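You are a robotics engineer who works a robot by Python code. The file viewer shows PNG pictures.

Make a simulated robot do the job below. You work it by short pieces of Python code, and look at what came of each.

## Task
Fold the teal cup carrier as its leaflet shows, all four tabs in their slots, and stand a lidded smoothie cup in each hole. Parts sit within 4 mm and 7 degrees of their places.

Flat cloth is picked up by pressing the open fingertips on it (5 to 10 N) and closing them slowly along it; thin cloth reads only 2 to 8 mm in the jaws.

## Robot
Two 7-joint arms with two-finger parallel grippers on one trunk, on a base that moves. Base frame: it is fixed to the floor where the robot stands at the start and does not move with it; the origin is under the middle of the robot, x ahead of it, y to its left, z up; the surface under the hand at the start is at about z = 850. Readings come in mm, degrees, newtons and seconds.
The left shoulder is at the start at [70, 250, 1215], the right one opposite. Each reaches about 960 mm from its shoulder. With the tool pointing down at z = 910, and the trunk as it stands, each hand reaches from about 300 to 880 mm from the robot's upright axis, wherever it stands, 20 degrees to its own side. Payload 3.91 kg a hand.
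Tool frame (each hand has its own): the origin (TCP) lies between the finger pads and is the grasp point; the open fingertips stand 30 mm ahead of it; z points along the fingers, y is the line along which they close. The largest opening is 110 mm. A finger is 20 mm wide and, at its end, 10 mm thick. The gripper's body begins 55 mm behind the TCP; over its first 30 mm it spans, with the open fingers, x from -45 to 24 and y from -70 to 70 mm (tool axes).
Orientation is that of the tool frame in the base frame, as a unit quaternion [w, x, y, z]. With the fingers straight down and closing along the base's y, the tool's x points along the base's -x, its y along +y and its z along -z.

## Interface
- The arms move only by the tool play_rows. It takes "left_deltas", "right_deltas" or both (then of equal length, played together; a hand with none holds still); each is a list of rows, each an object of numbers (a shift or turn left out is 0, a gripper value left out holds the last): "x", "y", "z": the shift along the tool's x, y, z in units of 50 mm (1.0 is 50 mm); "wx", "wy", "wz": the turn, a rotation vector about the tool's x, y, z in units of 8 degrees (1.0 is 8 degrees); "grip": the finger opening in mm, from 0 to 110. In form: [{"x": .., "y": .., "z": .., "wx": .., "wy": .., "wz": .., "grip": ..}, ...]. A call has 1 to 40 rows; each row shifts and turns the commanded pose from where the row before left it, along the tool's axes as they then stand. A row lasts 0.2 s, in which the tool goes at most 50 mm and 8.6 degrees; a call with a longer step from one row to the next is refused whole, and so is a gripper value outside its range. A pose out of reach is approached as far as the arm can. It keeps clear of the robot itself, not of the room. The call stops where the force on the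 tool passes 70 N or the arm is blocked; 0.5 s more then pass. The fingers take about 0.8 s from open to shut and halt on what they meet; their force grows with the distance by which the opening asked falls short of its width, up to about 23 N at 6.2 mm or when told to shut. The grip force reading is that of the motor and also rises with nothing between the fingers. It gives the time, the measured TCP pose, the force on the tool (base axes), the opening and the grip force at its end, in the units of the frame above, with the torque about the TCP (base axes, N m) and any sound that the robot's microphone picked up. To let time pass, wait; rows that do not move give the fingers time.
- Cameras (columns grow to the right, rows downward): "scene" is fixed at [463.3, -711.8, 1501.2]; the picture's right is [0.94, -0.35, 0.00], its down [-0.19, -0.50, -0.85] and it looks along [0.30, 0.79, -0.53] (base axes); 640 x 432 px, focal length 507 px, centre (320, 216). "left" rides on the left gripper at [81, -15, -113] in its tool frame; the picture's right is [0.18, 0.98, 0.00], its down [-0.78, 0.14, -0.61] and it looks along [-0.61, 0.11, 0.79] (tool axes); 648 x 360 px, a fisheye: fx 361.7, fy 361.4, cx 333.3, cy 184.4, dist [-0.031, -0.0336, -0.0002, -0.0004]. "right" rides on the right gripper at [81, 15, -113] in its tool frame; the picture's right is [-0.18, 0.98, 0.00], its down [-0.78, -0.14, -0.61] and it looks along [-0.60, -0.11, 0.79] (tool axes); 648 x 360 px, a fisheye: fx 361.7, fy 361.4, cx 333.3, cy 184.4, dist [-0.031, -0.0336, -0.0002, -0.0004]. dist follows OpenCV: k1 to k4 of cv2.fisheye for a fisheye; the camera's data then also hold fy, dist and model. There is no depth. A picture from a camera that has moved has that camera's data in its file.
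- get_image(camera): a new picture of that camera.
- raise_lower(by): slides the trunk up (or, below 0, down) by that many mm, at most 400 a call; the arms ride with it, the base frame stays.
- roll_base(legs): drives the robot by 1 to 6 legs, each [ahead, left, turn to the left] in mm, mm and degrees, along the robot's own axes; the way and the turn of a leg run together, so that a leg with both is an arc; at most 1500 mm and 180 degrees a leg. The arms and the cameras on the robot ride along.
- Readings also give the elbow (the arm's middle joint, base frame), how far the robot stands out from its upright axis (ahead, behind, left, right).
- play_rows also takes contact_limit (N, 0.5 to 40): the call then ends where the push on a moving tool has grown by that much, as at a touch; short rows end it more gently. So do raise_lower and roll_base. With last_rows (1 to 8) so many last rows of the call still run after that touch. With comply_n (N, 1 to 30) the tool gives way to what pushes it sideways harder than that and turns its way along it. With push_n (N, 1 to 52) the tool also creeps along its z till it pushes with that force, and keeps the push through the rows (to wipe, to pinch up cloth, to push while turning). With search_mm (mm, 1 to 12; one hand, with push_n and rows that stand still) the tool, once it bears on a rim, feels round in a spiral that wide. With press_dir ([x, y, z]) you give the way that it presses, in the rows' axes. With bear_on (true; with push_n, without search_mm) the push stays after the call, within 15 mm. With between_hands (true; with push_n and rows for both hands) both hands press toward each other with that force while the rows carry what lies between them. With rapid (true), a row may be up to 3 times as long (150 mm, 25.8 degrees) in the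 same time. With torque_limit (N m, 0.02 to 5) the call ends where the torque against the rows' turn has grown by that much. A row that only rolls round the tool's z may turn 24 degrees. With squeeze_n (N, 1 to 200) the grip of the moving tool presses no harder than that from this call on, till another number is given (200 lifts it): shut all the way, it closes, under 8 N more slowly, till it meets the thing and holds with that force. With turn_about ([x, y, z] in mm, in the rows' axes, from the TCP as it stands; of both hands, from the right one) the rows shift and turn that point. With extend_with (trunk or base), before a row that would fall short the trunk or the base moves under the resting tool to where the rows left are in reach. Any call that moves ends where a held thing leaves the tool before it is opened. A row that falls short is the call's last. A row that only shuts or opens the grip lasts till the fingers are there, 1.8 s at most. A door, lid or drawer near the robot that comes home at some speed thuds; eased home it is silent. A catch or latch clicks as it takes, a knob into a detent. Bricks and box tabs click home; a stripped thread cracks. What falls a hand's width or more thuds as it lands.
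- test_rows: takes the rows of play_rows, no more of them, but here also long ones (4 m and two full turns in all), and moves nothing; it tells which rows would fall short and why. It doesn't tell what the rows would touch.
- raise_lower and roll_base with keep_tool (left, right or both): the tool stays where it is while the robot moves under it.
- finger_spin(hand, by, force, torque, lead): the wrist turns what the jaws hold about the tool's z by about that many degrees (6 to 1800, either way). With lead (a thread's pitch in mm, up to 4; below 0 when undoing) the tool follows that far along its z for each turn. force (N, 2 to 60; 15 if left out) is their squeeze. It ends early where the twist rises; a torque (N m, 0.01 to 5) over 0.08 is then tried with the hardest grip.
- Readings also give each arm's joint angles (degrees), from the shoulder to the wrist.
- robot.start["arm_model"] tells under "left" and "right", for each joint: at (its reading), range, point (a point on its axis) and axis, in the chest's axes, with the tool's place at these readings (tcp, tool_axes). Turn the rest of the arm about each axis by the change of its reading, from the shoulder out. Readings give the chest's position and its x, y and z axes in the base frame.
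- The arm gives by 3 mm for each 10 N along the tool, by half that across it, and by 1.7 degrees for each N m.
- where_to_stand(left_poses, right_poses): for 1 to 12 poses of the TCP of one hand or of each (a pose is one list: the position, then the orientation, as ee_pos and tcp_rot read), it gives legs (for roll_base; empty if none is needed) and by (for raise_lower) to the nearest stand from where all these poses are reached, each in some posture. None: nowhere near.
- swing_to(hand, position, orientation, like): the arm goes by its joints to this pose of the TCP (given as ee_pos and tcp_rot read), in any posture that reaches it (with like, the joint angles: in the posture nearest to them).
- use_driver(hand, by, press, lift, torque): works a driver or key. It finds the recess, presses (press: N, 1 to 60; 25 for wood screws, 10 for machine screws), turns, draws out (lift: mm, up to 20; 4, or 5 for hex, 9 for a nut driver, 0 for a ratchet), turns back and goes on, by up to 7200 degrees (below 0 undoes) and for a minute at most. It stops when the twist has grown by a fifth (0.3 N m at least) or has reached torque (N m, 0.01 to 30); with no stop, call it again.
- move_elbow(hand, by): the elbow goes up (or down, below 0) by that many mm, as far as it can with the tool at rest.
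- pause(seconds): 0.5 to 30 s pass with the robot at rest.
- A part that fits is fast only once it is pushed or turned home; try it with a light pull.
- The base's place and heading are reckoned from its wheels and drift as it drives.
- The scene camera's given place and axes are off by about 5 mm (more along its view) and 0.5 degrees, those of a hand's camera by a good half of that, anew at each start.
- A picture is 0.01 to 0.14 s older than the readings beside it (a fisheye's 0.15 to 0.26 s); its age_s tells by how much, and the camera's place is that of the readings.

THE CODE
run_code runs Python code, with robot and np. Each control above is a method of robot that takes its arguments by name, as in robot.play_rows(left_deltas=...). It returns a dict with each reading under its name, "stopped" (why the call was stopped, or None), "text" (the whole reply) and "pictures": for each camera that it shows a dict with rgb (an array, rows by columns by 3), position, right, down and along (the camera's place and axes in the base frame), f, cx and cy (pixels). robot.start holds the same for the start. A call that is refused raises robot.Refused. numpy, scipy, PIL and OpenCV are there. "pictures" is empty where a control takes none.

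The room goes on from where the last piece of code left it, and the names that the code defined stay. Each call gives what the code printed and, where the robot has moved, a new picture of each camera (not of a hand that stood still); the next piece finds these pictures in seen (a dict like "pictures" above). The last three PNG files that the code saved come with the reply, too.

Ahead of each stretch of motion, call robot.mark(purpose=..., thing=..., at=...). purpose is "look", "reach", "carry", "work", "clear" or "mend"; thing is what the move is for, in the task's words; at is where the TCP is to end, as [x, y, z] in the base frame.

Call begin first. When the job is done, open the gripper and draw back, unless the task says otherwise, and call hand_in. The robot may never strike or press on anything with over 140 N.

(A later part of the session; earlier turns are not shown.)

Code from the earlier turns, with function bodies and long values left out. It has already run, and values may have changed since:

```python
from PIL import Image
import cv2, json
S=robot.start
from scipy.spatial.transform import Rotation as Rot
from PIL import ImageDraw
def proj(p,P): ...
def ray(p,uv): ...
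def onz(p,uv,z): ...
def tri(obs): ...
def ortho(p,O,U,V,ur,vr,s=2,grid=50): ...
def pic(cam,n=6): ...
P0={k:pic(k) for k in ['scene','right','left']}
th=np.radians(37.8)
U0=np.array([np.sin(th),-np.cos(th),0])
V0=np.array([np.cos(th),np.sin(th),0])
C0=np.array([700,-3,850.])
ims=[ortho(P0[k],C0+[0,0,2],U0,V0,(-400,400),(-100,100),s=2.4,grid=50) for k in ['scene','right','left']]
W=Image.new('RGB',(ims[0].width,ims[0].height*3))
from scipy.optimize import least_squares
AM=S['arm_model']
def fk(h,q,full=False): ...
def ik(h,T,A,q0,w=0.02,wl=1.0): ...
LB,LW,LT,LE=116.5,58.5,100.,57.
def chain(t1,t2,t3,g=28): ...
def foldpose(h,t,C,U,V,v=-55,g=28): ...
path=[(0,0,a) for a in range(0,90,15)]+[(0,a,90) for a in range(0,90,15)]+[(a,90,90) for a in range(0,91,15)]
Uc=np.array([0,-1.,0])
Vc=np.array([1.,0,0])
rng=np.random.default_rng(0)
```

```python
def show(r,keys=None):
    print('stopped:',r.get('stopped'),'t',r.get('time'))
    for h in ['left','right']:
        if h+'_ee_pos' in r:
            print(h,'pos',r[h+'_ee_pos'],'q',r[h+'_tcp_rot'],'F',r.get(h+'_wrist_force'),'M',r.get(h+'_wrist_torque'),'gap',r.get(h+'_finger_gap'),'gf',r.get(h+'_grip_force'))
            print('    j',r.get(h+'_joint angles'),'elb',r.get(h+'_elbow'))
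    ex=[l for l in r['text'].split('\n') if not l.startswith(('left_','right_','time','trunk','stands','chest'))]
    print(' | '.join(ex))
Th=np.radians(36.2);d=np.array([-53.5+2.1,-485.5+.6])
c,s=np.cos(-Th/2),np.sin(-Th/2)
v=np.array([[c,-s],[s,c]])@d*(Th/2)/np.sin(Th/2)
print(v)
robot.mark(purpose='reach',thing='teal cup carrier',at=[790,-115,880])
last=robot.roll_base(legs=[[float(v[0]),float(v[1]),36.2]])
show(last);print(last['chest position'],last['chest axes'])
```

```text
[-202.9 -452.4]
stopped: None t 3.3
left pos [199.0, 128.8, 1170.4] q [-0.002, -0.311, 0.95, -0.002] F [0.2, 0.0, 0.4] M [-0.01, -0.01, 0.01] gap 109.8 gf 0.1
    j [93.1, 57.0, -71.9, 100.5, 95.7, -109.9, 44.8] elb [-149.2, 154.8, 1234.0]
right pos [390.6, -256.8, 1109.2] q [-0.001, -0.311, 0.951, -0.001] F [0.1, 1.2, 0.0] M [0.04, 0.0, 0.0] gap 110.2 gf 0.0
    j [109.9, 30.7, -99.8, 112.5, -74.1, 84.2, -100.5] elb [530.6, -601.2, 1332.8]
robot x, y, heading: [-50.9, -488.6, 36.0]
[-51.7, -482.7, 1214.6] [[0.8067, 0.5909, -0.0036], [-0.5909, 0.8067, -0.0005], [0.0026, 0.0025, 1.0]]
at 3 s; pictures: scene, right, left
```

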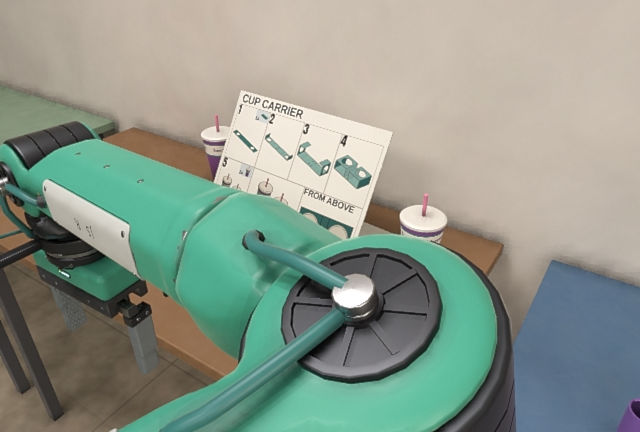

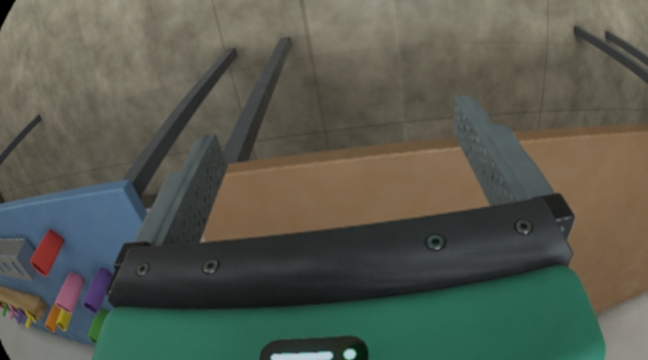

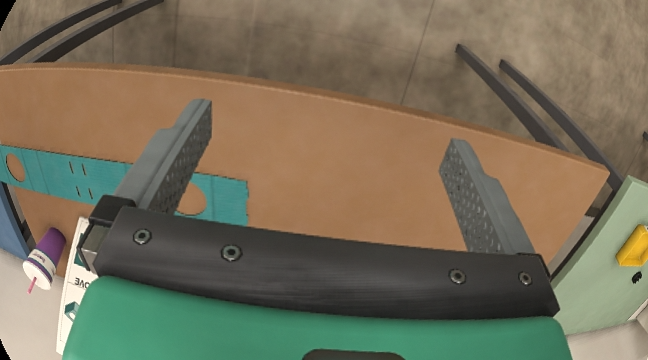

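```python
Z=np.array([0,0,1.])
UT=np.array([np.sin(Th),-np.cos(Th),0]);VT=np.array([np.cos(Th),np.sin(Th),0]);OT=360*UT+340*VT+850*Z
def W_(u,v,z):return OT+u*UT+v*VT+z*Z
def T_(P):d=np.asarray(P)-OT;return np.array([d@UT,d@VT,d@Z])
def stack(ims,name,horiz=False):
    if horiz:
        W=Image.new('RGB',(sum(i.width for i in ims),max(i.height for i in ims)));o=0
        for I in ims:W.paste(I,(o,0));o+=I.width
    else:
        W=Image.new('RGB',(max(i.width for i in ims),sum(i.height for i in ims)));o=0
        for I in ims:W.paste(I,(0,o));o+=I.height
    W.save(name)
P1={k:pic(k,4) for k in ['right','left']}
stack([ortho(P1[k],OT,UT,VT,(-500,450),(-60,330),s=1.8) for k in ['left','right']],'a.png')
def q2R(q):return Rot.from_quat([q[1],q[2],q[3],q[0]]).as_matrix()
def R2q(R):q=Rot.from_matrix(R).as_quat();return [float(q[3]),float(q[0]),float(q[1]),float(q[2])]
def pose(r,h):return np.array(r[h+'_ee_pos'],float),q2R(r[h+'_tcp_rot'])
def tochest(r,P,R,dz=0):
    A=np.array(r['chest axes']);return A@(P-np.array(r['chest position'])-dz*Z),A@R
def dragR(h,pitch,U=UT,V=VT):
    x=-U if h=='right' else U
    z=np.cos(np.radians(pitch))*V-np.sin(np.radians(pitch))*Z
    return np.array([x,np.cross(z,x),z]).T
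for h,u in [('right',57+146),('left',57-146)]:
    for (v,z,dz,p) in [(215,260,0,55),(215,70,-190,55),(220,30,-190,55),(10,30,-190,55)]:
        T,A=tochest(last,W_(u,v,z),dragR(h,p),dz)
        q,e=ik(h,T,A,np.array([60,15,-10,60,0,-70,90 if h=='right' else -90.]),w=0.01)
        print(h,v,z,q,round(e,2),fk(h,q,True)[2][3])
```

```text
right 215 260 [ 70.7   4.3 -18.8  51.6  14.2 -85.1 101.9] 0.0 [ 448.9 -274.7 -112.3]
right 215 70 [ 70.7   4.3 -18.8  51.6  14.2 -85.1 101.9] 0.0 [ 448.9 -274.7 -112.3]
right 220 30 [ 68.    4.  -18.4  50.3  13.3 -81.3 101.6] 0.0 [ 443.3 -272.5 -130.4]
right 10 30 [  48.2   20.4  -26.7  104.3   25.  -106.   120.9] 0.01 [ 360.1 -382.1 -237. ]
left 215 260 [ 117.5    4.1 -147.    69.4   71.5  -27.4 -172. ] 77.05 [426.9 266.5 172. ]
left 215 70 [ 117.5    4.1 -147.    69.4   71.5  -27.4 -172. ] 77.05 [426.9 266.5 172. ]
left 220 30 [ 113.4    3.7 -147.    66.8   70.   -26.8 -172. ] 72.19 [438.2 263.5 146. ]
left 10 30 [ 131.5    7.8 -147.   101.5   79.8  -33.9 -172. ] 10.35 [373.3 292.5 253. ]
at 3 s; pictures: a.png
```

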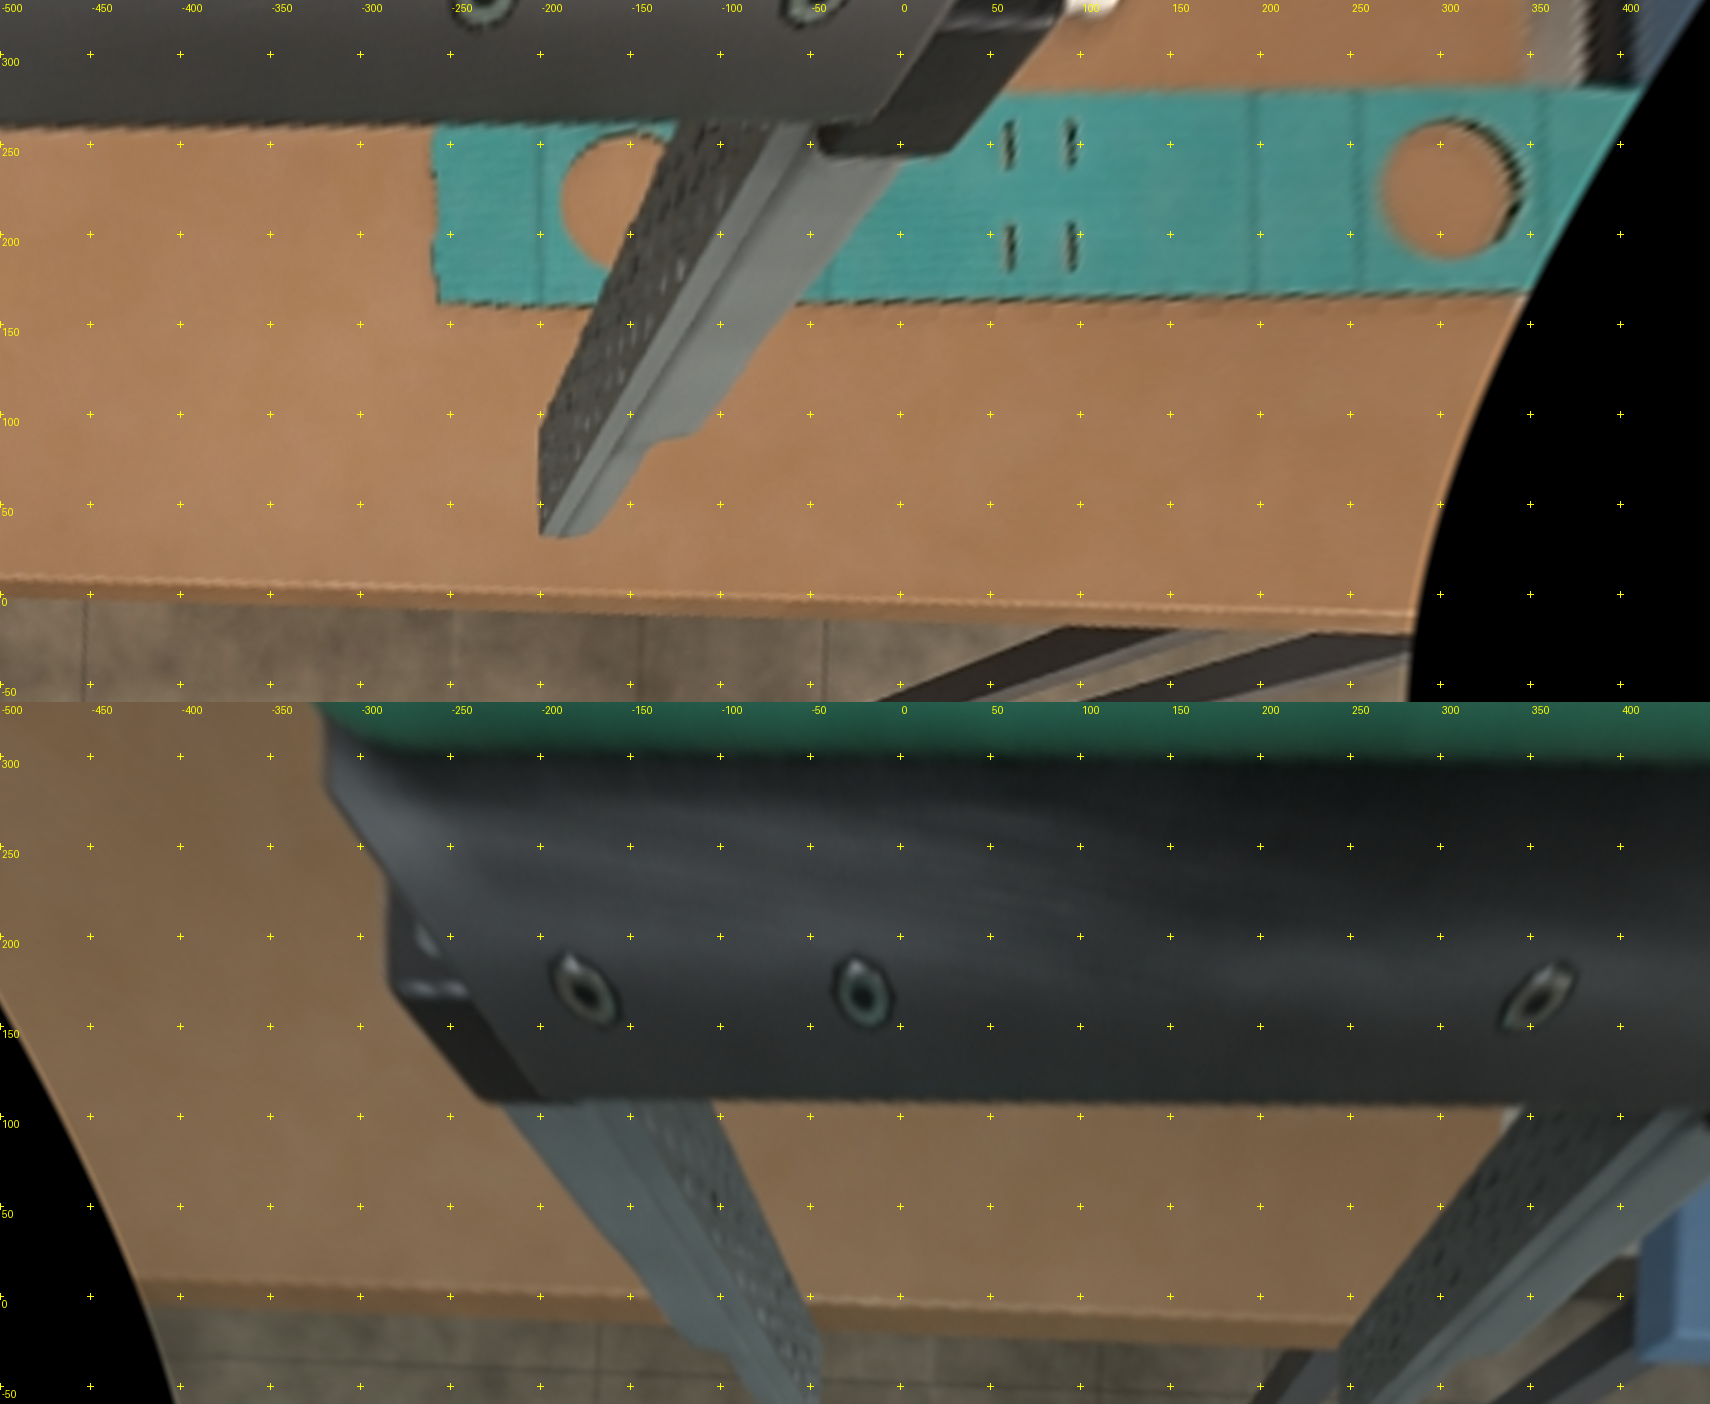

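```python
Th=np.radians(34.65)
OT=W_(0,-2,0)
Cb=W_(75,223,0)
UT=np.array([np.sin(Th),-np.cos(Th),0]);VT=np.array([np.cos(Th),np.sin(Th),0])
print(T_(Cb))
Tb=np.radians(36.8);UB=np.array([np.sin(Tb),-np.cos(Tb),0]);VB=np.array([np.cos(Tb),np.sin(Tb),0])
hov={}
for h,sg in [('right',1),('left',-1)]:
    P=Cb+sg*160*UB-45*VB+275*Z;R=dragR(h,50,UB,VB)
    T,A=tochest(last,P,R)
    q,e=ik(h,T,A,np.array([60,15,-10,60,0,-70,90.]),w=0.01)
    hov[h]=(P,R,q);print(h,q,e)
    q0=np.array(last[h+'_joint angles']);Ac=np.array(last['chest axes']);cp=np.array(last['chest position'])
    for s in np.linspace(0,1,9):
        t,a,pts=fk(h,q0+s*(q-q0),True)
        print('   ',T_(cp+Ac.T@t),T_(cp+Ac.T@pts[3]))
```

```text
[ 68.9 224.9   0. ]
right [ 63.8   9.6 -17.4  68.4  15.8 -89.  101.9] 0.0027902606547032323
    [  83.1 -176.9  260.2] [ 444.2 -253.4  482.2]
    [ -35.8 -181.9  319.7] [ 427.  -236.5  453.5]
    [-112.6 -165.5  429.4] [ 410.  -223.1  422.4]
    [-123.3 -111.2  552.5] [ 393.5 -213.5  389.1]
    [-67.2 -19.1 638.7] [ 377.3 -207.8  354.2]
    [ 31.3  89.  647.3] [ 361.6 -206.3  318.1]
    [133.2 177.4 567.9] [ 346.3 -209.   281.2]
    [204.  213.8 427. ] [ 331.4 -216.2  244.1]
    [230.5 185.9 275. ] [ 316.8 -227.7  207.2]
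left [ 67.3  -1.  -27.3  63.2  11.1 -88.4 115.2] 0.00342439910445797
    [-341.8 -115.3  322.5] [-565.  -382.1  384.1]
    [-311.   -57.5  333.2] [-534.4 -341.9  372.7]
    [-277.7   -5.5  343.3] [-499.3 -306.6  357.1]
    [-243.8   40.4  350.5] [-460.2 -277.   338.2]
    [-211.    80.   352.5] [-417.7 -253.8  316.8]
    [-179.9  113.5  347.3] [-372.6 -237.3  293.9]
    [-150.2  140.7  333.1] [-325.4 -227.9  270.8]
    [-120.6  161.2  308.9] [-276.9 -225.5  248.3]
    [-89.3 173.9 275. ] [-227.9 -230.1  227.5]
at 3 s; pictures: none, as the robot has not moved
```

```python
P,R,q=hov['right']
robot.mark(purpose='reach',thing='teal cup carrier',at=[float(x) for x in P])
try:
    last=robot.swing_to(hand='right',position=[float(x) for x in P],orientation=R2q(R),like=[float(x) for x in q])
    show(last)
except robot.Refused as e:print('refused',e)
```

```text
stopped: None t 8.2
left pos [199.4, 129.3, 1170.0] q [-0.002, -0.311, 0.95, -0.002] F [0.2, 0.4, -0.5] M [0.01, -0.01, -0.02] gap 109.8 gf 0.1
    j [92.7, 57.0, -71.6, 100.7, 95.5, -109.9, 44.9] elb [-148.1, 157.7, 1234.1]
right pos [769.7, -172.4, 1124.0] q [0.154, 0.42, 0.841, 0.305] F [0.2, 0.2, 0.7] M [-0.02, 0.03, 0.01] gap 110.2 gf 0.0
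    j [74.9, 25.9, -51.5, 69.5, 43.3, -78.8, 120.5] elb [534.1, -564.9, 1132.5]
robot x, y, heading: [-50.9, -488.5, 36.0]
at 8 s; pictures: scene, right
```

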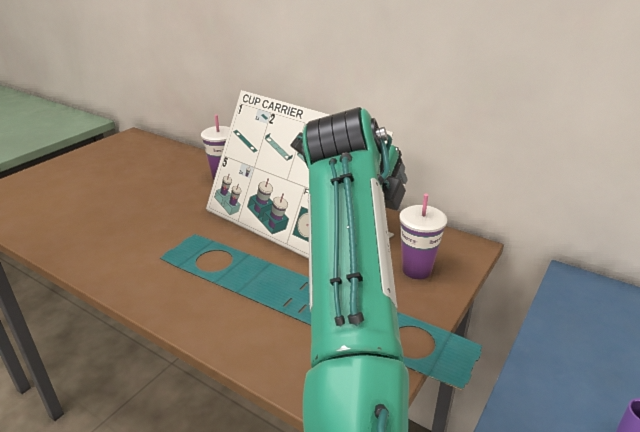

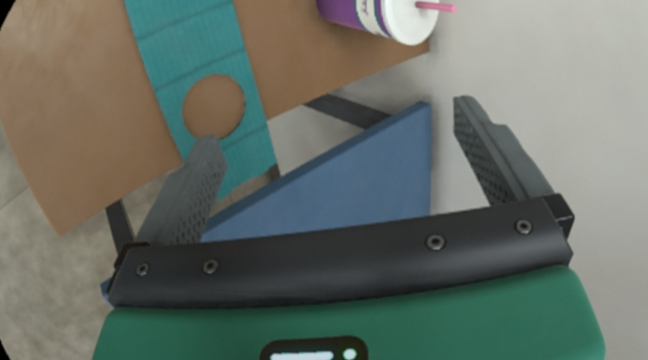

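```python
Sc2=pic('scene',4)
P,R,q=hov['left']
robot.mark(purpose='reach',thing='teal cup carrier',at=[float(x) for x in P])
q=np.array([72,15,-45,64,35,-82,120.])
last=robot.swing_to(hand='left',position=[float(x) for x in P],orientation=R2q(R),like=[float(x) for x in q])
show(last)
P2={k:pic(k,4) for k in ['right','left']}
stack([ortho(P2[k],OT+3*Z,UT,VT,(-400,500),(-60,330),s=1.8) for k in ['left','right']],'a.png')
```

```text
stopped: None t 11.3
left pos [577.3, 81.8, 1124.2] q [-0.306, 0.84, -0.421, 0.151] F [0.1, 0.6, -0.7] M [-0.02, -0.02, -0.01] gap 109.8 gf 0.1
    j [80.5, 13.2, -61.4, 65.2, 40.9, -80.6, 134.1] elb [125.0, 46.4, 1157.6]
right pos [771.5, -173.5, 1123.4] q [0.153, 0.419, 0.841, 0.307] F [0.6, 0.2, -0.2] M [0.0, 0.0, 0.0] gap 110.2 gf 0.0
    j [75.8, 26.5, -53.0, 69.8, 44.4, -78.4, 121.2] elb [535.0, -570.2, 1135.5]
robot x, y, heading: [-50.9, -488.6, 36.0]
at 11 s; pictures: scene, left, a.png
```

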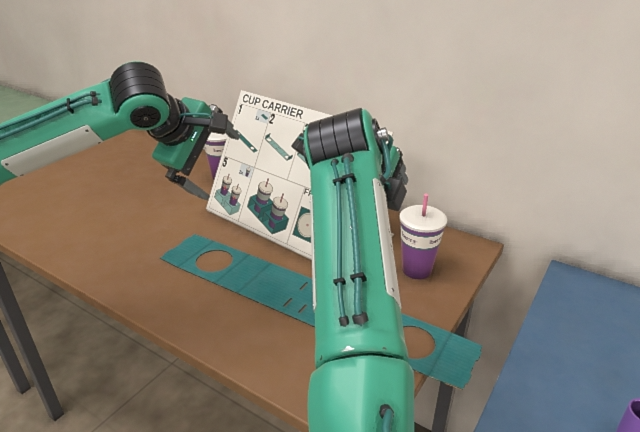

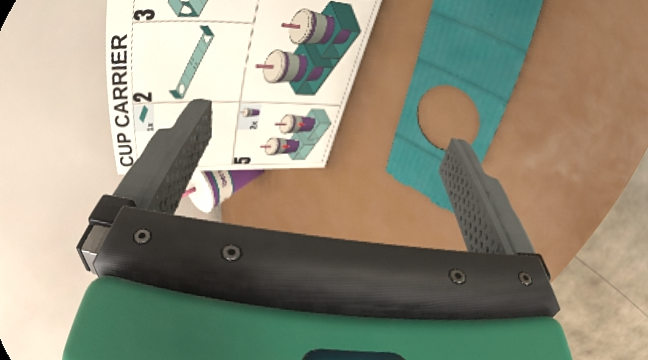

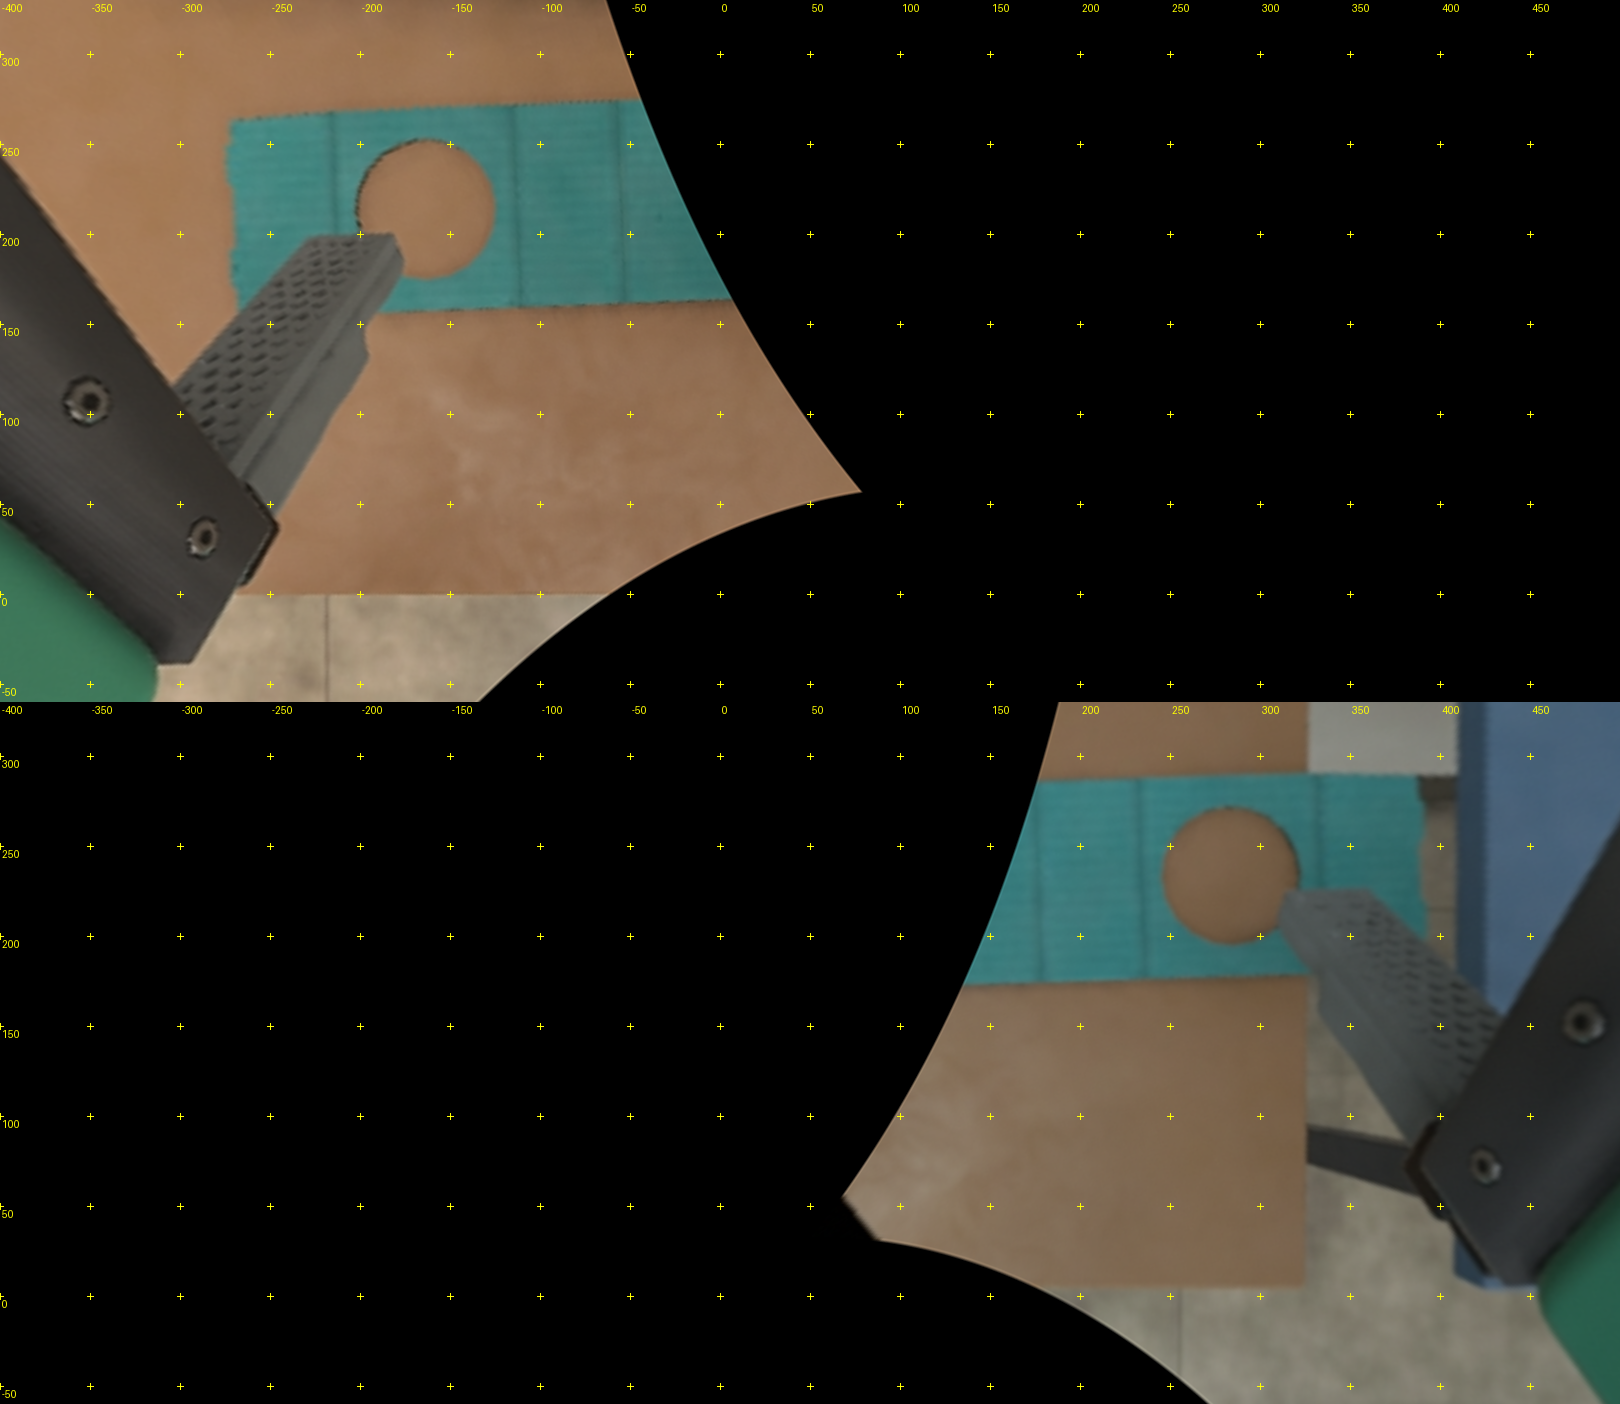

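```python
from scipy.spatial.transform import Slerp
def interp(P0,R0,P1,R1,n):
    rv=Rot.from_matrix(R0.T@R1).as_rotvec()
    return [(P0+(P1-P0)*s,R0@Rot.from_rotvec(rv*s).as_matrix()) for s in np.arange(1,n+1)/n]
def nrows(P0,R0,P1,R1,mm=40,deg=8):
    return max(1,int(np.ceil(max(np.linalg.norm(P1-P0)/mm,np.degrees(Rot.from_matrix(R0.T@R1).magnitude())/deg))))
def torows(P0,R0,poses,grips=None):
    rows=[]
    for i,(P,R) in enumerate(poses):
        d=R0.T@(P-P0)/50;w=np.degrees(Rot.from_matrix(R0.T@R).as_rotvec())/8
        row=dict(x=float(d[0]),y=float(d[1]),z=float(d[2]),wx=float(w[0]),wy=float(w[1]),wz=float(w[2]))
        g=None if grips is None else (grips if np.isscalar(grips) else grips[i])
        if g is not None:row['grip']=float(g)
        rows.append(row);P0,R0=P,R
    return rows
CMD={}
def play(paths,grips={},start=None,test=False,**kw):
    a={}
    for h,ps in paths.items():
        P0,R0=(start or {}).get(h) or pose(last,h)
        a[h+'_deltas']=torows(P0,R0,ps,grips.get(h))
    if test:return robot.test_rows(**a)
    r=robot.play_rows(**a,**kw)
    for h,ps in paths.items():CMD[h]=ps[-1]
    return r
def L(x):return [float(a) for a in x]
Cb=W_(60,224,0);Tb=Th+np.radians(2.2);UB=np.array([np.sin(Tb),-np.cos(Tb),0]);VB=np.array([np.cos(Tb),np.sin(Tb),0])
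robot.mark(purpose='reach',thing='teal cup carrier',at=L(Cb+158*UB+32*Z))
last=robot.raise_lower(by=-170)
paths={}
for h,sg in [('right',1),('left',-1)]:
    P0,R0=pose(last,h)
    paths[h]=interp(P0,R0,Cb+sg*155*UB-8*VB+42*Z,dragR(h,50,UB,VB),6)
last=play(paths,{'left':0,'right':0})
show(last)
for h in paths:print(h,T_(pose(last,h)[0]),T_(paths[h][-1][0]))
P3={k:pic(k,4) for k in ['right','left']}
stack([ortho(P3[k],OT+3*Z,UT,VT,(-400,500),(60,330),s=1.8) for k in ['left','right']],'a.png')
```

```text
stopped: None t 16.3
left pos [603.6, 108.0, 890.1] q [-0.304, 0.841, -0.421, 0.154] F [-0.1, 0.2, 0.1] M [0.04, -0.04, 0.04] gap 0.0 gf 18.6
    j [76.7, 9.3, -60.2, 53.9, 37.6, -71.5, 129.6] elb [142.5, 24.4, 962.2]
right pos [790.2, -140.6, 892.0] q [0.152, 0.421, 0.841, 0.304] F [-0.1, -0.2, -0.4] M [0.0, 0.0, -0.03] gap 0.0 gf 17.6
    j [73.1, 21.0, -53.1, 59.4, 41.0, -70.9, 118.5] elb [522.6, -531.1, 949.2]
left joints allow a turn about the tool's z of: [310.0, -70.0] | right joints allow a turn about the tool's z of: [100.0, -300.0] | robot x, y, heading: [-50.9, -488.5, 36.0]
right [214.2 222.5  42. ] [215.2 222.   42. ]
left [-96.4 210.3  40.1] [-94.6 210.1  42. ]
at 16 s; pictures: scene, right, left, a.png
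```

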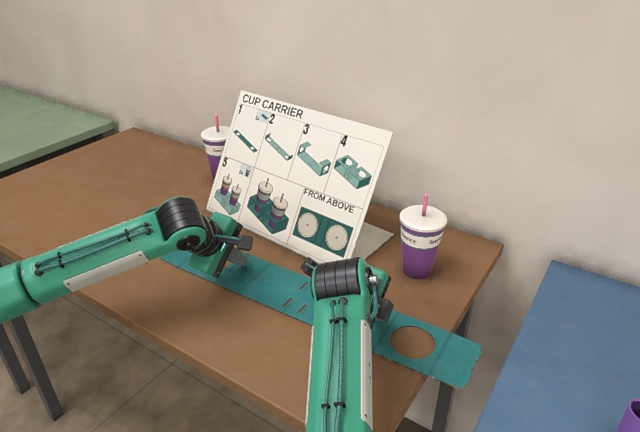

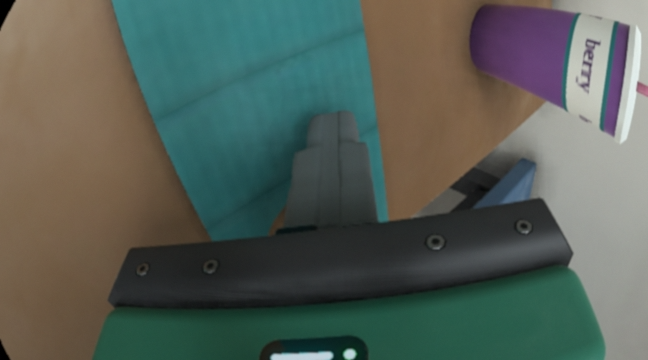

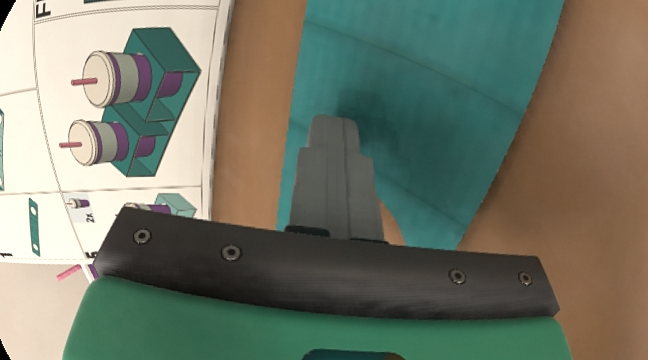

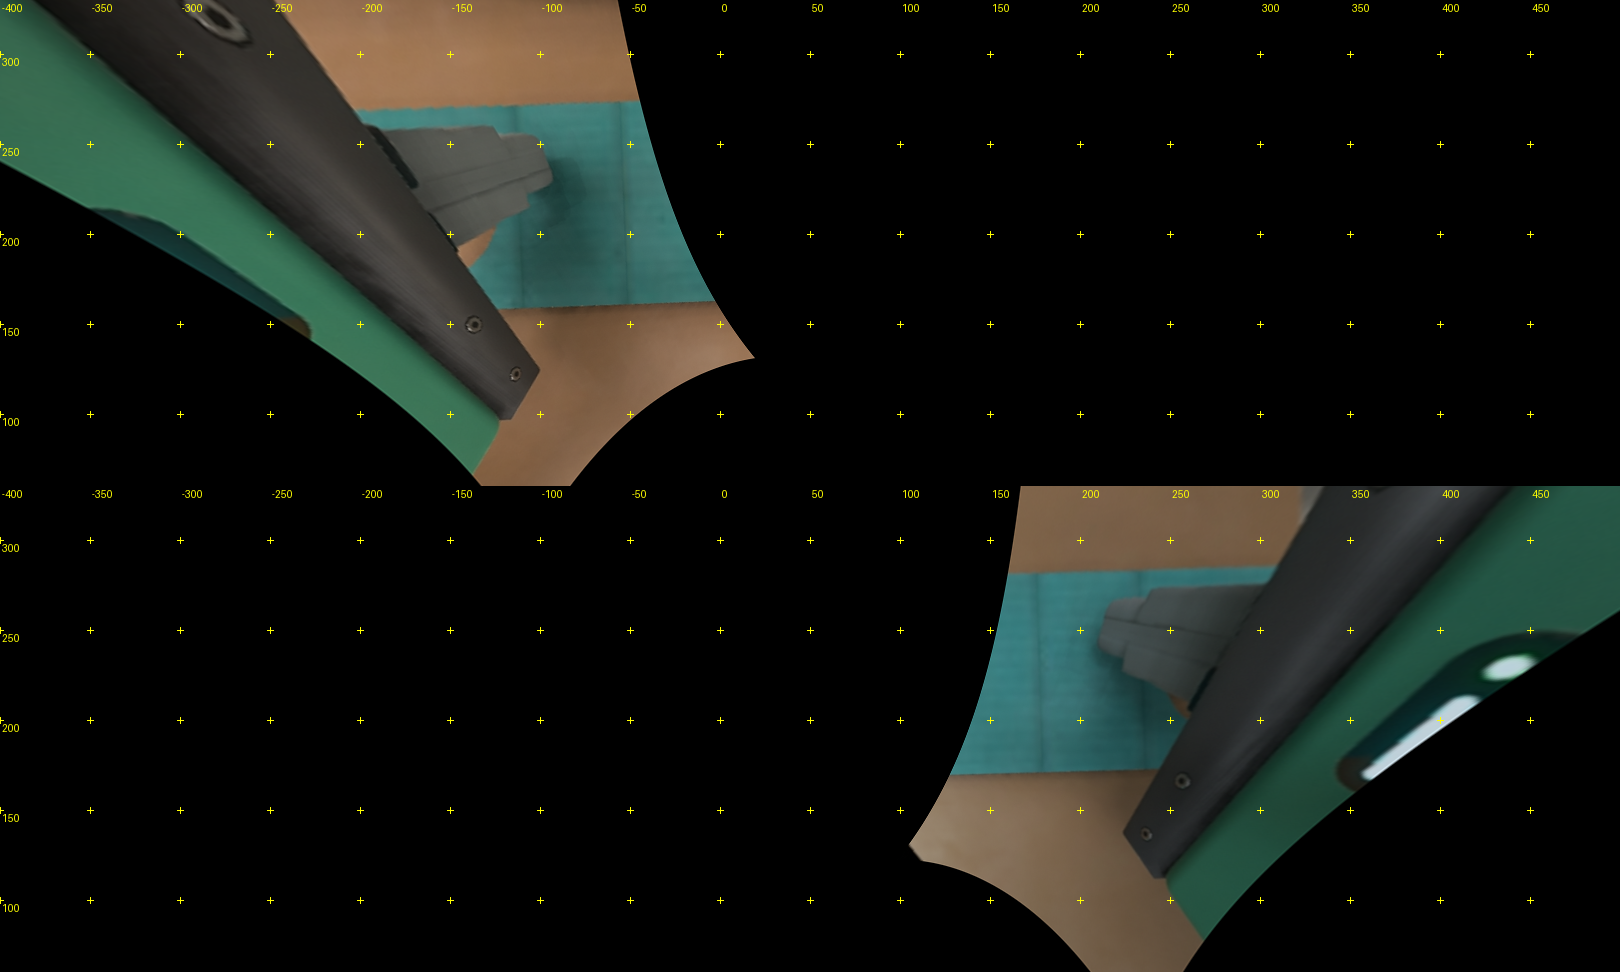

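```python
robot.mark(purpose='work',thing='teal cup carrier',at=L(W_(155,22,32)))
paths={}
for h in ['right','left']:
    P0,R0=pose(last,h)
    paths[h]=interp(P0,R0,P0-4*Z,R0,1)+[(P0-4*Z,R0)]*5
last=play(paths,push_n=3)
show(last)
for h in paths:print(h,T_(pose(last,h)[0]))
```

```text
stopped: None t 18.0
left pos [607.2, 109.8, 881.2] q [-0.304, 0.841, -0.421, 0.154] F [0.0, -0.3, 1.9] M [0.0, -0.04, 0.04] gap 0.0 gf 18.3
    j [76.3, 8.7, -60.1, 52.3, 37.2, -70.2, 129.1] elb [141.9, 21.0, 963.3]
right pos [793.7, -139.1, 883.7] q [0.152, 0.421, 0.841, 0.304] F [-0.3, -0.1, -0.7] M [0.0, 0.02, -0.03] gap 0.0 gf 17.9
    j [72.7, 20.4, -53.1, 57.9, 40.7, -69.7, 118.0] elb [517.4, -530.9, 942.7]
left joints allow a turn about the tool's z of: [310.0, -70.0] | right joints allow a turn about the tool's z of: [100.0, -300.0] | robot x, y, heading: [-50.9, -488.6, 36.0]
right [215.  226.2  33.7]
left [-95.8 214.3  31.2]
at 18 s; pictures: scene, right, left
```

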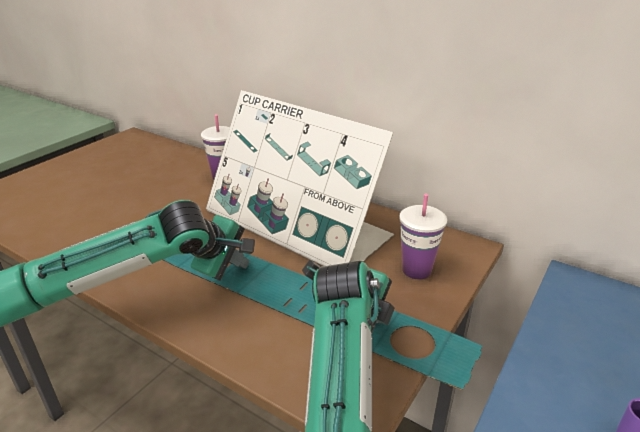

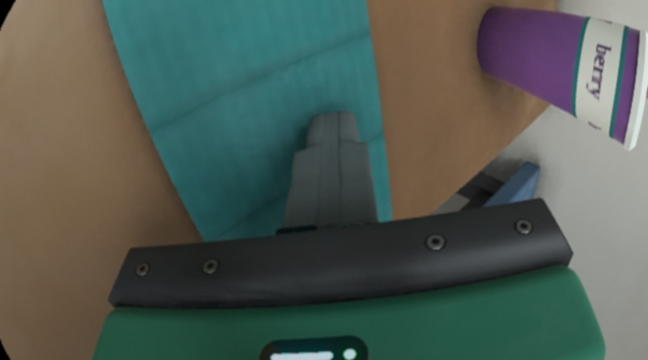

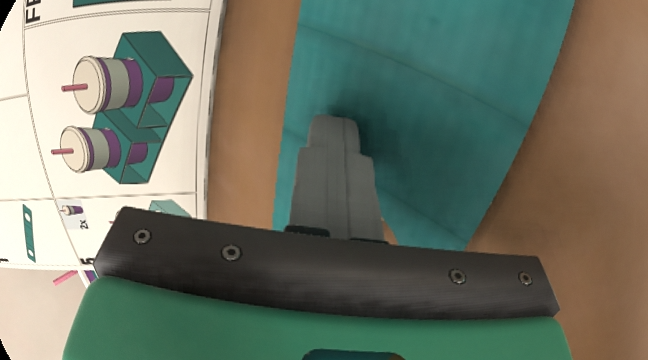

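```python
paths={}
for h,dz in [('right',3.4),('left',0.7)]:
    P0,R0=pose(last,h)
    paths[h]=[(P0-dz*Z,R0)]*3
last=play(paths)
show(last)
for h in paths:print(h,T_(pose(last,h)[0]))
```

```text
stopped: None t 18.7
left pos [607.2, 109.8, 881.1] q [-0.305, 0.841, -0.42, 0.154] F [0.8, 0.0, 0.9] M [0.01, -0.05, 0.03] gap 0.0 gf 18.2
    j [76.3, 8.7, -60.2, 52.2, 37.2, -70.1, 129.1] elb [141.9, 21.0, 963.3]
right pos [792.3, -138.6, 880.8] q [0.152, 0.421, 0.84, 0.305] F [0.8, 0.1, 2.2] M [0.04, -0.06, 0.02] gap 0.0 gf 17.6
    j [72.5, 20.5, -53.1, 58.1, 40.5, -69.4, 118.1] elb [521.1, -530.2, 943.9]
left joints allow a turn about the tool's z of: [310.0, -70.0] | right joints allow a turn about the tool's z of: [100.0, -300.0] | robot x, y, heading: [-50.9, -488.5, 36.0]
right [213.8 225.4  30.8]
left [-95.8 214.3  31.1]
at 19 s; pictures: scene
```

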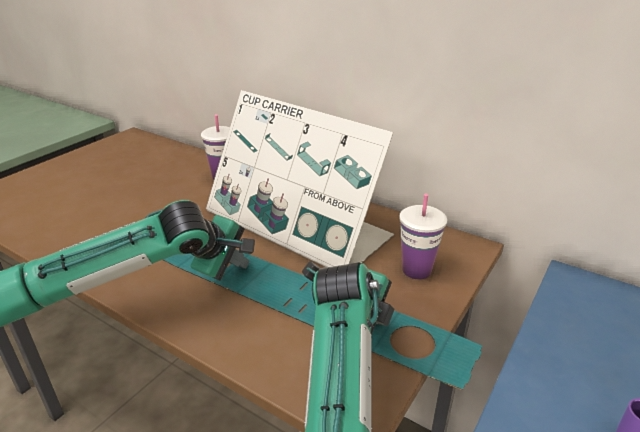

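```python
def rigid(P,R,C0,C1,dth,s):
    Q=Rot.from_rotvec(Z*np.radians(dth)*s).as_matrix()
    return C0+(C1-C0)*s+Q@(P-C0),Q@R
Cend=W_(0,21,0)
drag0={h:pose(last,h) for h in ['right','left']}
paths={}
for h,dz in [('right',0.9),('left',1.3)]:
    P0,R0=drag0[h]
    paths[h]=[(P0-dz*Z,R0)]+[rigid(P0-dz*Z,R0,Cb,Cend,-2.2,s) for s in [.03,.09,.18,.27,.36,.45,.5]]
last=play(paths)
show(last)
for h in paths:print(h,T_(pose(last,h)[0]),T_(paths[h][-1][0]))
P4={k:pic(k,3) for k in ['right','left']}
stack([ortho(P4[k],OT+3*Z,UT,VT,(-300,350),(-30,250),s=2.4) for k in ['left','right']],'a.png')
```

```text
stopped: None t 20.8
left pos [510.1, 78.7, 881.2] q [-0.304, 0.837, -0.427, 0.158] F [0.3, 1.1, 2.2] M [0.03, 0.01, 0.02] gap 0.0 gf 18.1
    j [69.2, 22.5, -59.0, 82.3, 36.6, -81.2, 137.7] elb [61.3, 78.8, 918.3]
right pos [688.4, -174.3, 881.6] q [0.156, 0.429, 0.835, 0.307] F [1.7, -0.3, 4.5] M [0.03, -0.11, -0.01] gap 0.0 gf 17.6
    j [65.3, 28.0, -53.3, 85.9, 36.5, -81.6, 133.3] elb [518.9, -589.8, 905.8]
left joints allow a turn about the tool's z of: [340.0, -80.0] | right joints allow a turn about the tool's z of: [90.0, -330.0] | robot x, y, heading: [-50.9, -488.6, 36.0]
right [184.1 119.6  31.6] [183.8 120.9  29.9]
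left [-125.4  116.8   31.2] [-126.   115.8   29.8]
at 21 s; pictures: scene, right, left, a.png
```

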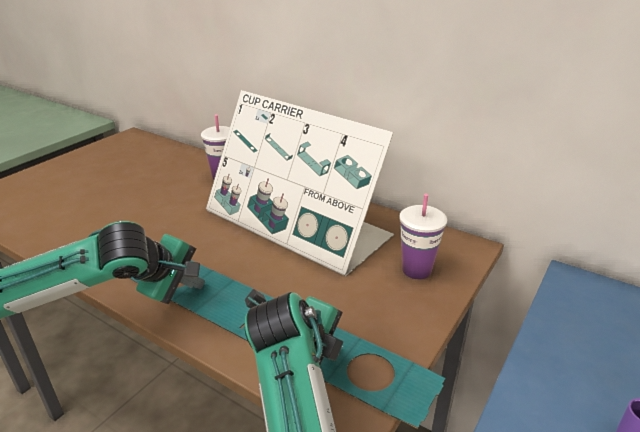

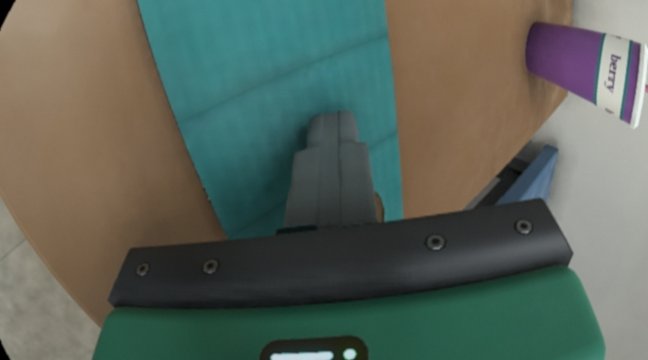

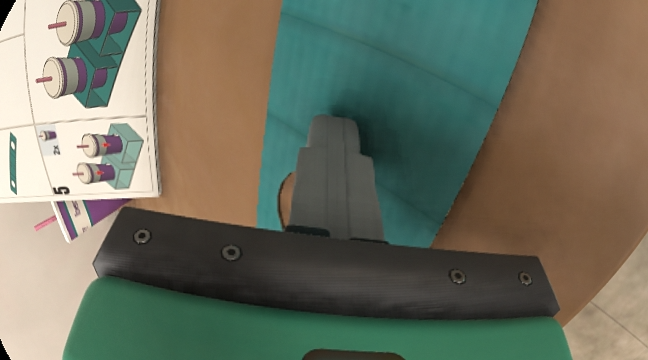

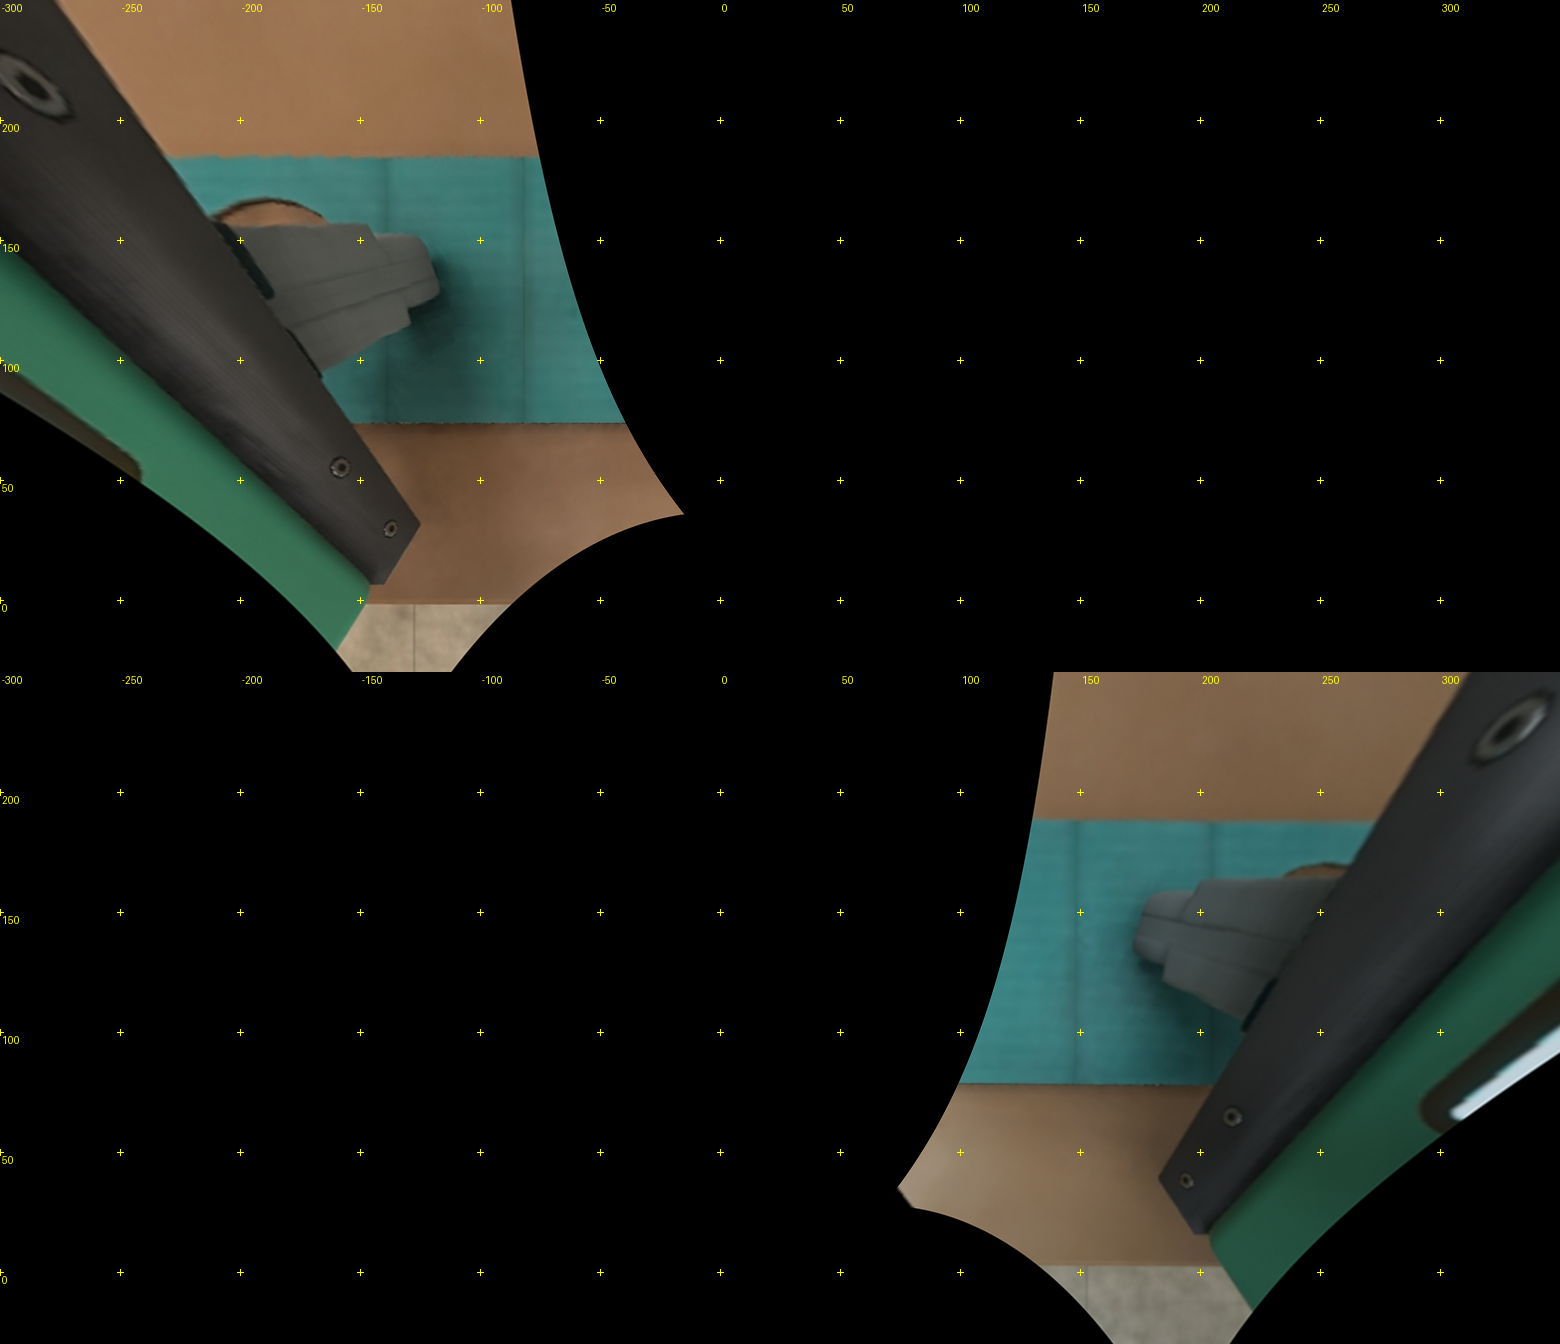

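```python
robot.mark(purpose='work',thing='teal cup carrier',at=L(W_(165,11,31)))
paths={}
for h,dz in [('right',0.6),('left',1.0)]:
    P0,R0=pose(last,h)
    paths[h]=[(P0-dz*Z+s*(-20*UT-109*VT),R0) for s in [.02,.08,.18,.3,.42,.54,.66,.78,.89,.96,1]]
last=play(paths)
show(last)
for h in paths:print(h,T_(pose(last,h)[0]),T_(paths[h][-1][0]))
P5={k:pic(k,3) for k in ['right','left']}
stack([ortho(P5[k],OT+3*Z,UT,VT,(-300,350),(-80,150),s=2.4) for k in ['left','right']],'a.png')
```

```text
stopped: None t 23.4
left pos [407.2, 33.8, 880.3] q [-0.308, 0.835, -0.426, 0.16] F [3.1, 1.5, 8.4] M [0.12, -0.14, -0.01] gap 0.0 gf 17.9
    j [63.3, 32.9, -58.0, 106.3, 36.6, -89.9, 146.7] elb [-12.9, 103.4, 899.5]
right pos [589.7, -220.5, 881.7] q [0.157, 0.429, 0.835, 0.305] F [1.6, 1.0, 4.6] M [0.07, -0.1, 0.01] gap 0.0 gf 17.9
    j [60.3, 33.3, -53.6, 107.3, 35.3, -92.1, 144.1] elb [517.2, -633.3, 883.5]
left joints allow a turn about the tool's z of: [360.0, -80.0] | right joints allow a turn about the tool's z of: [80.0, -360.0] | robot x, y, heading: [-50.9, -488.6, 36.0]
right [165.9  12.1  31.7] [164.1  10.6  31. ]
left [-147.     6.6   30.3] [-145.4    7.8   30.2]
at 23 s; pictures: scene, right, left, a.png
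```

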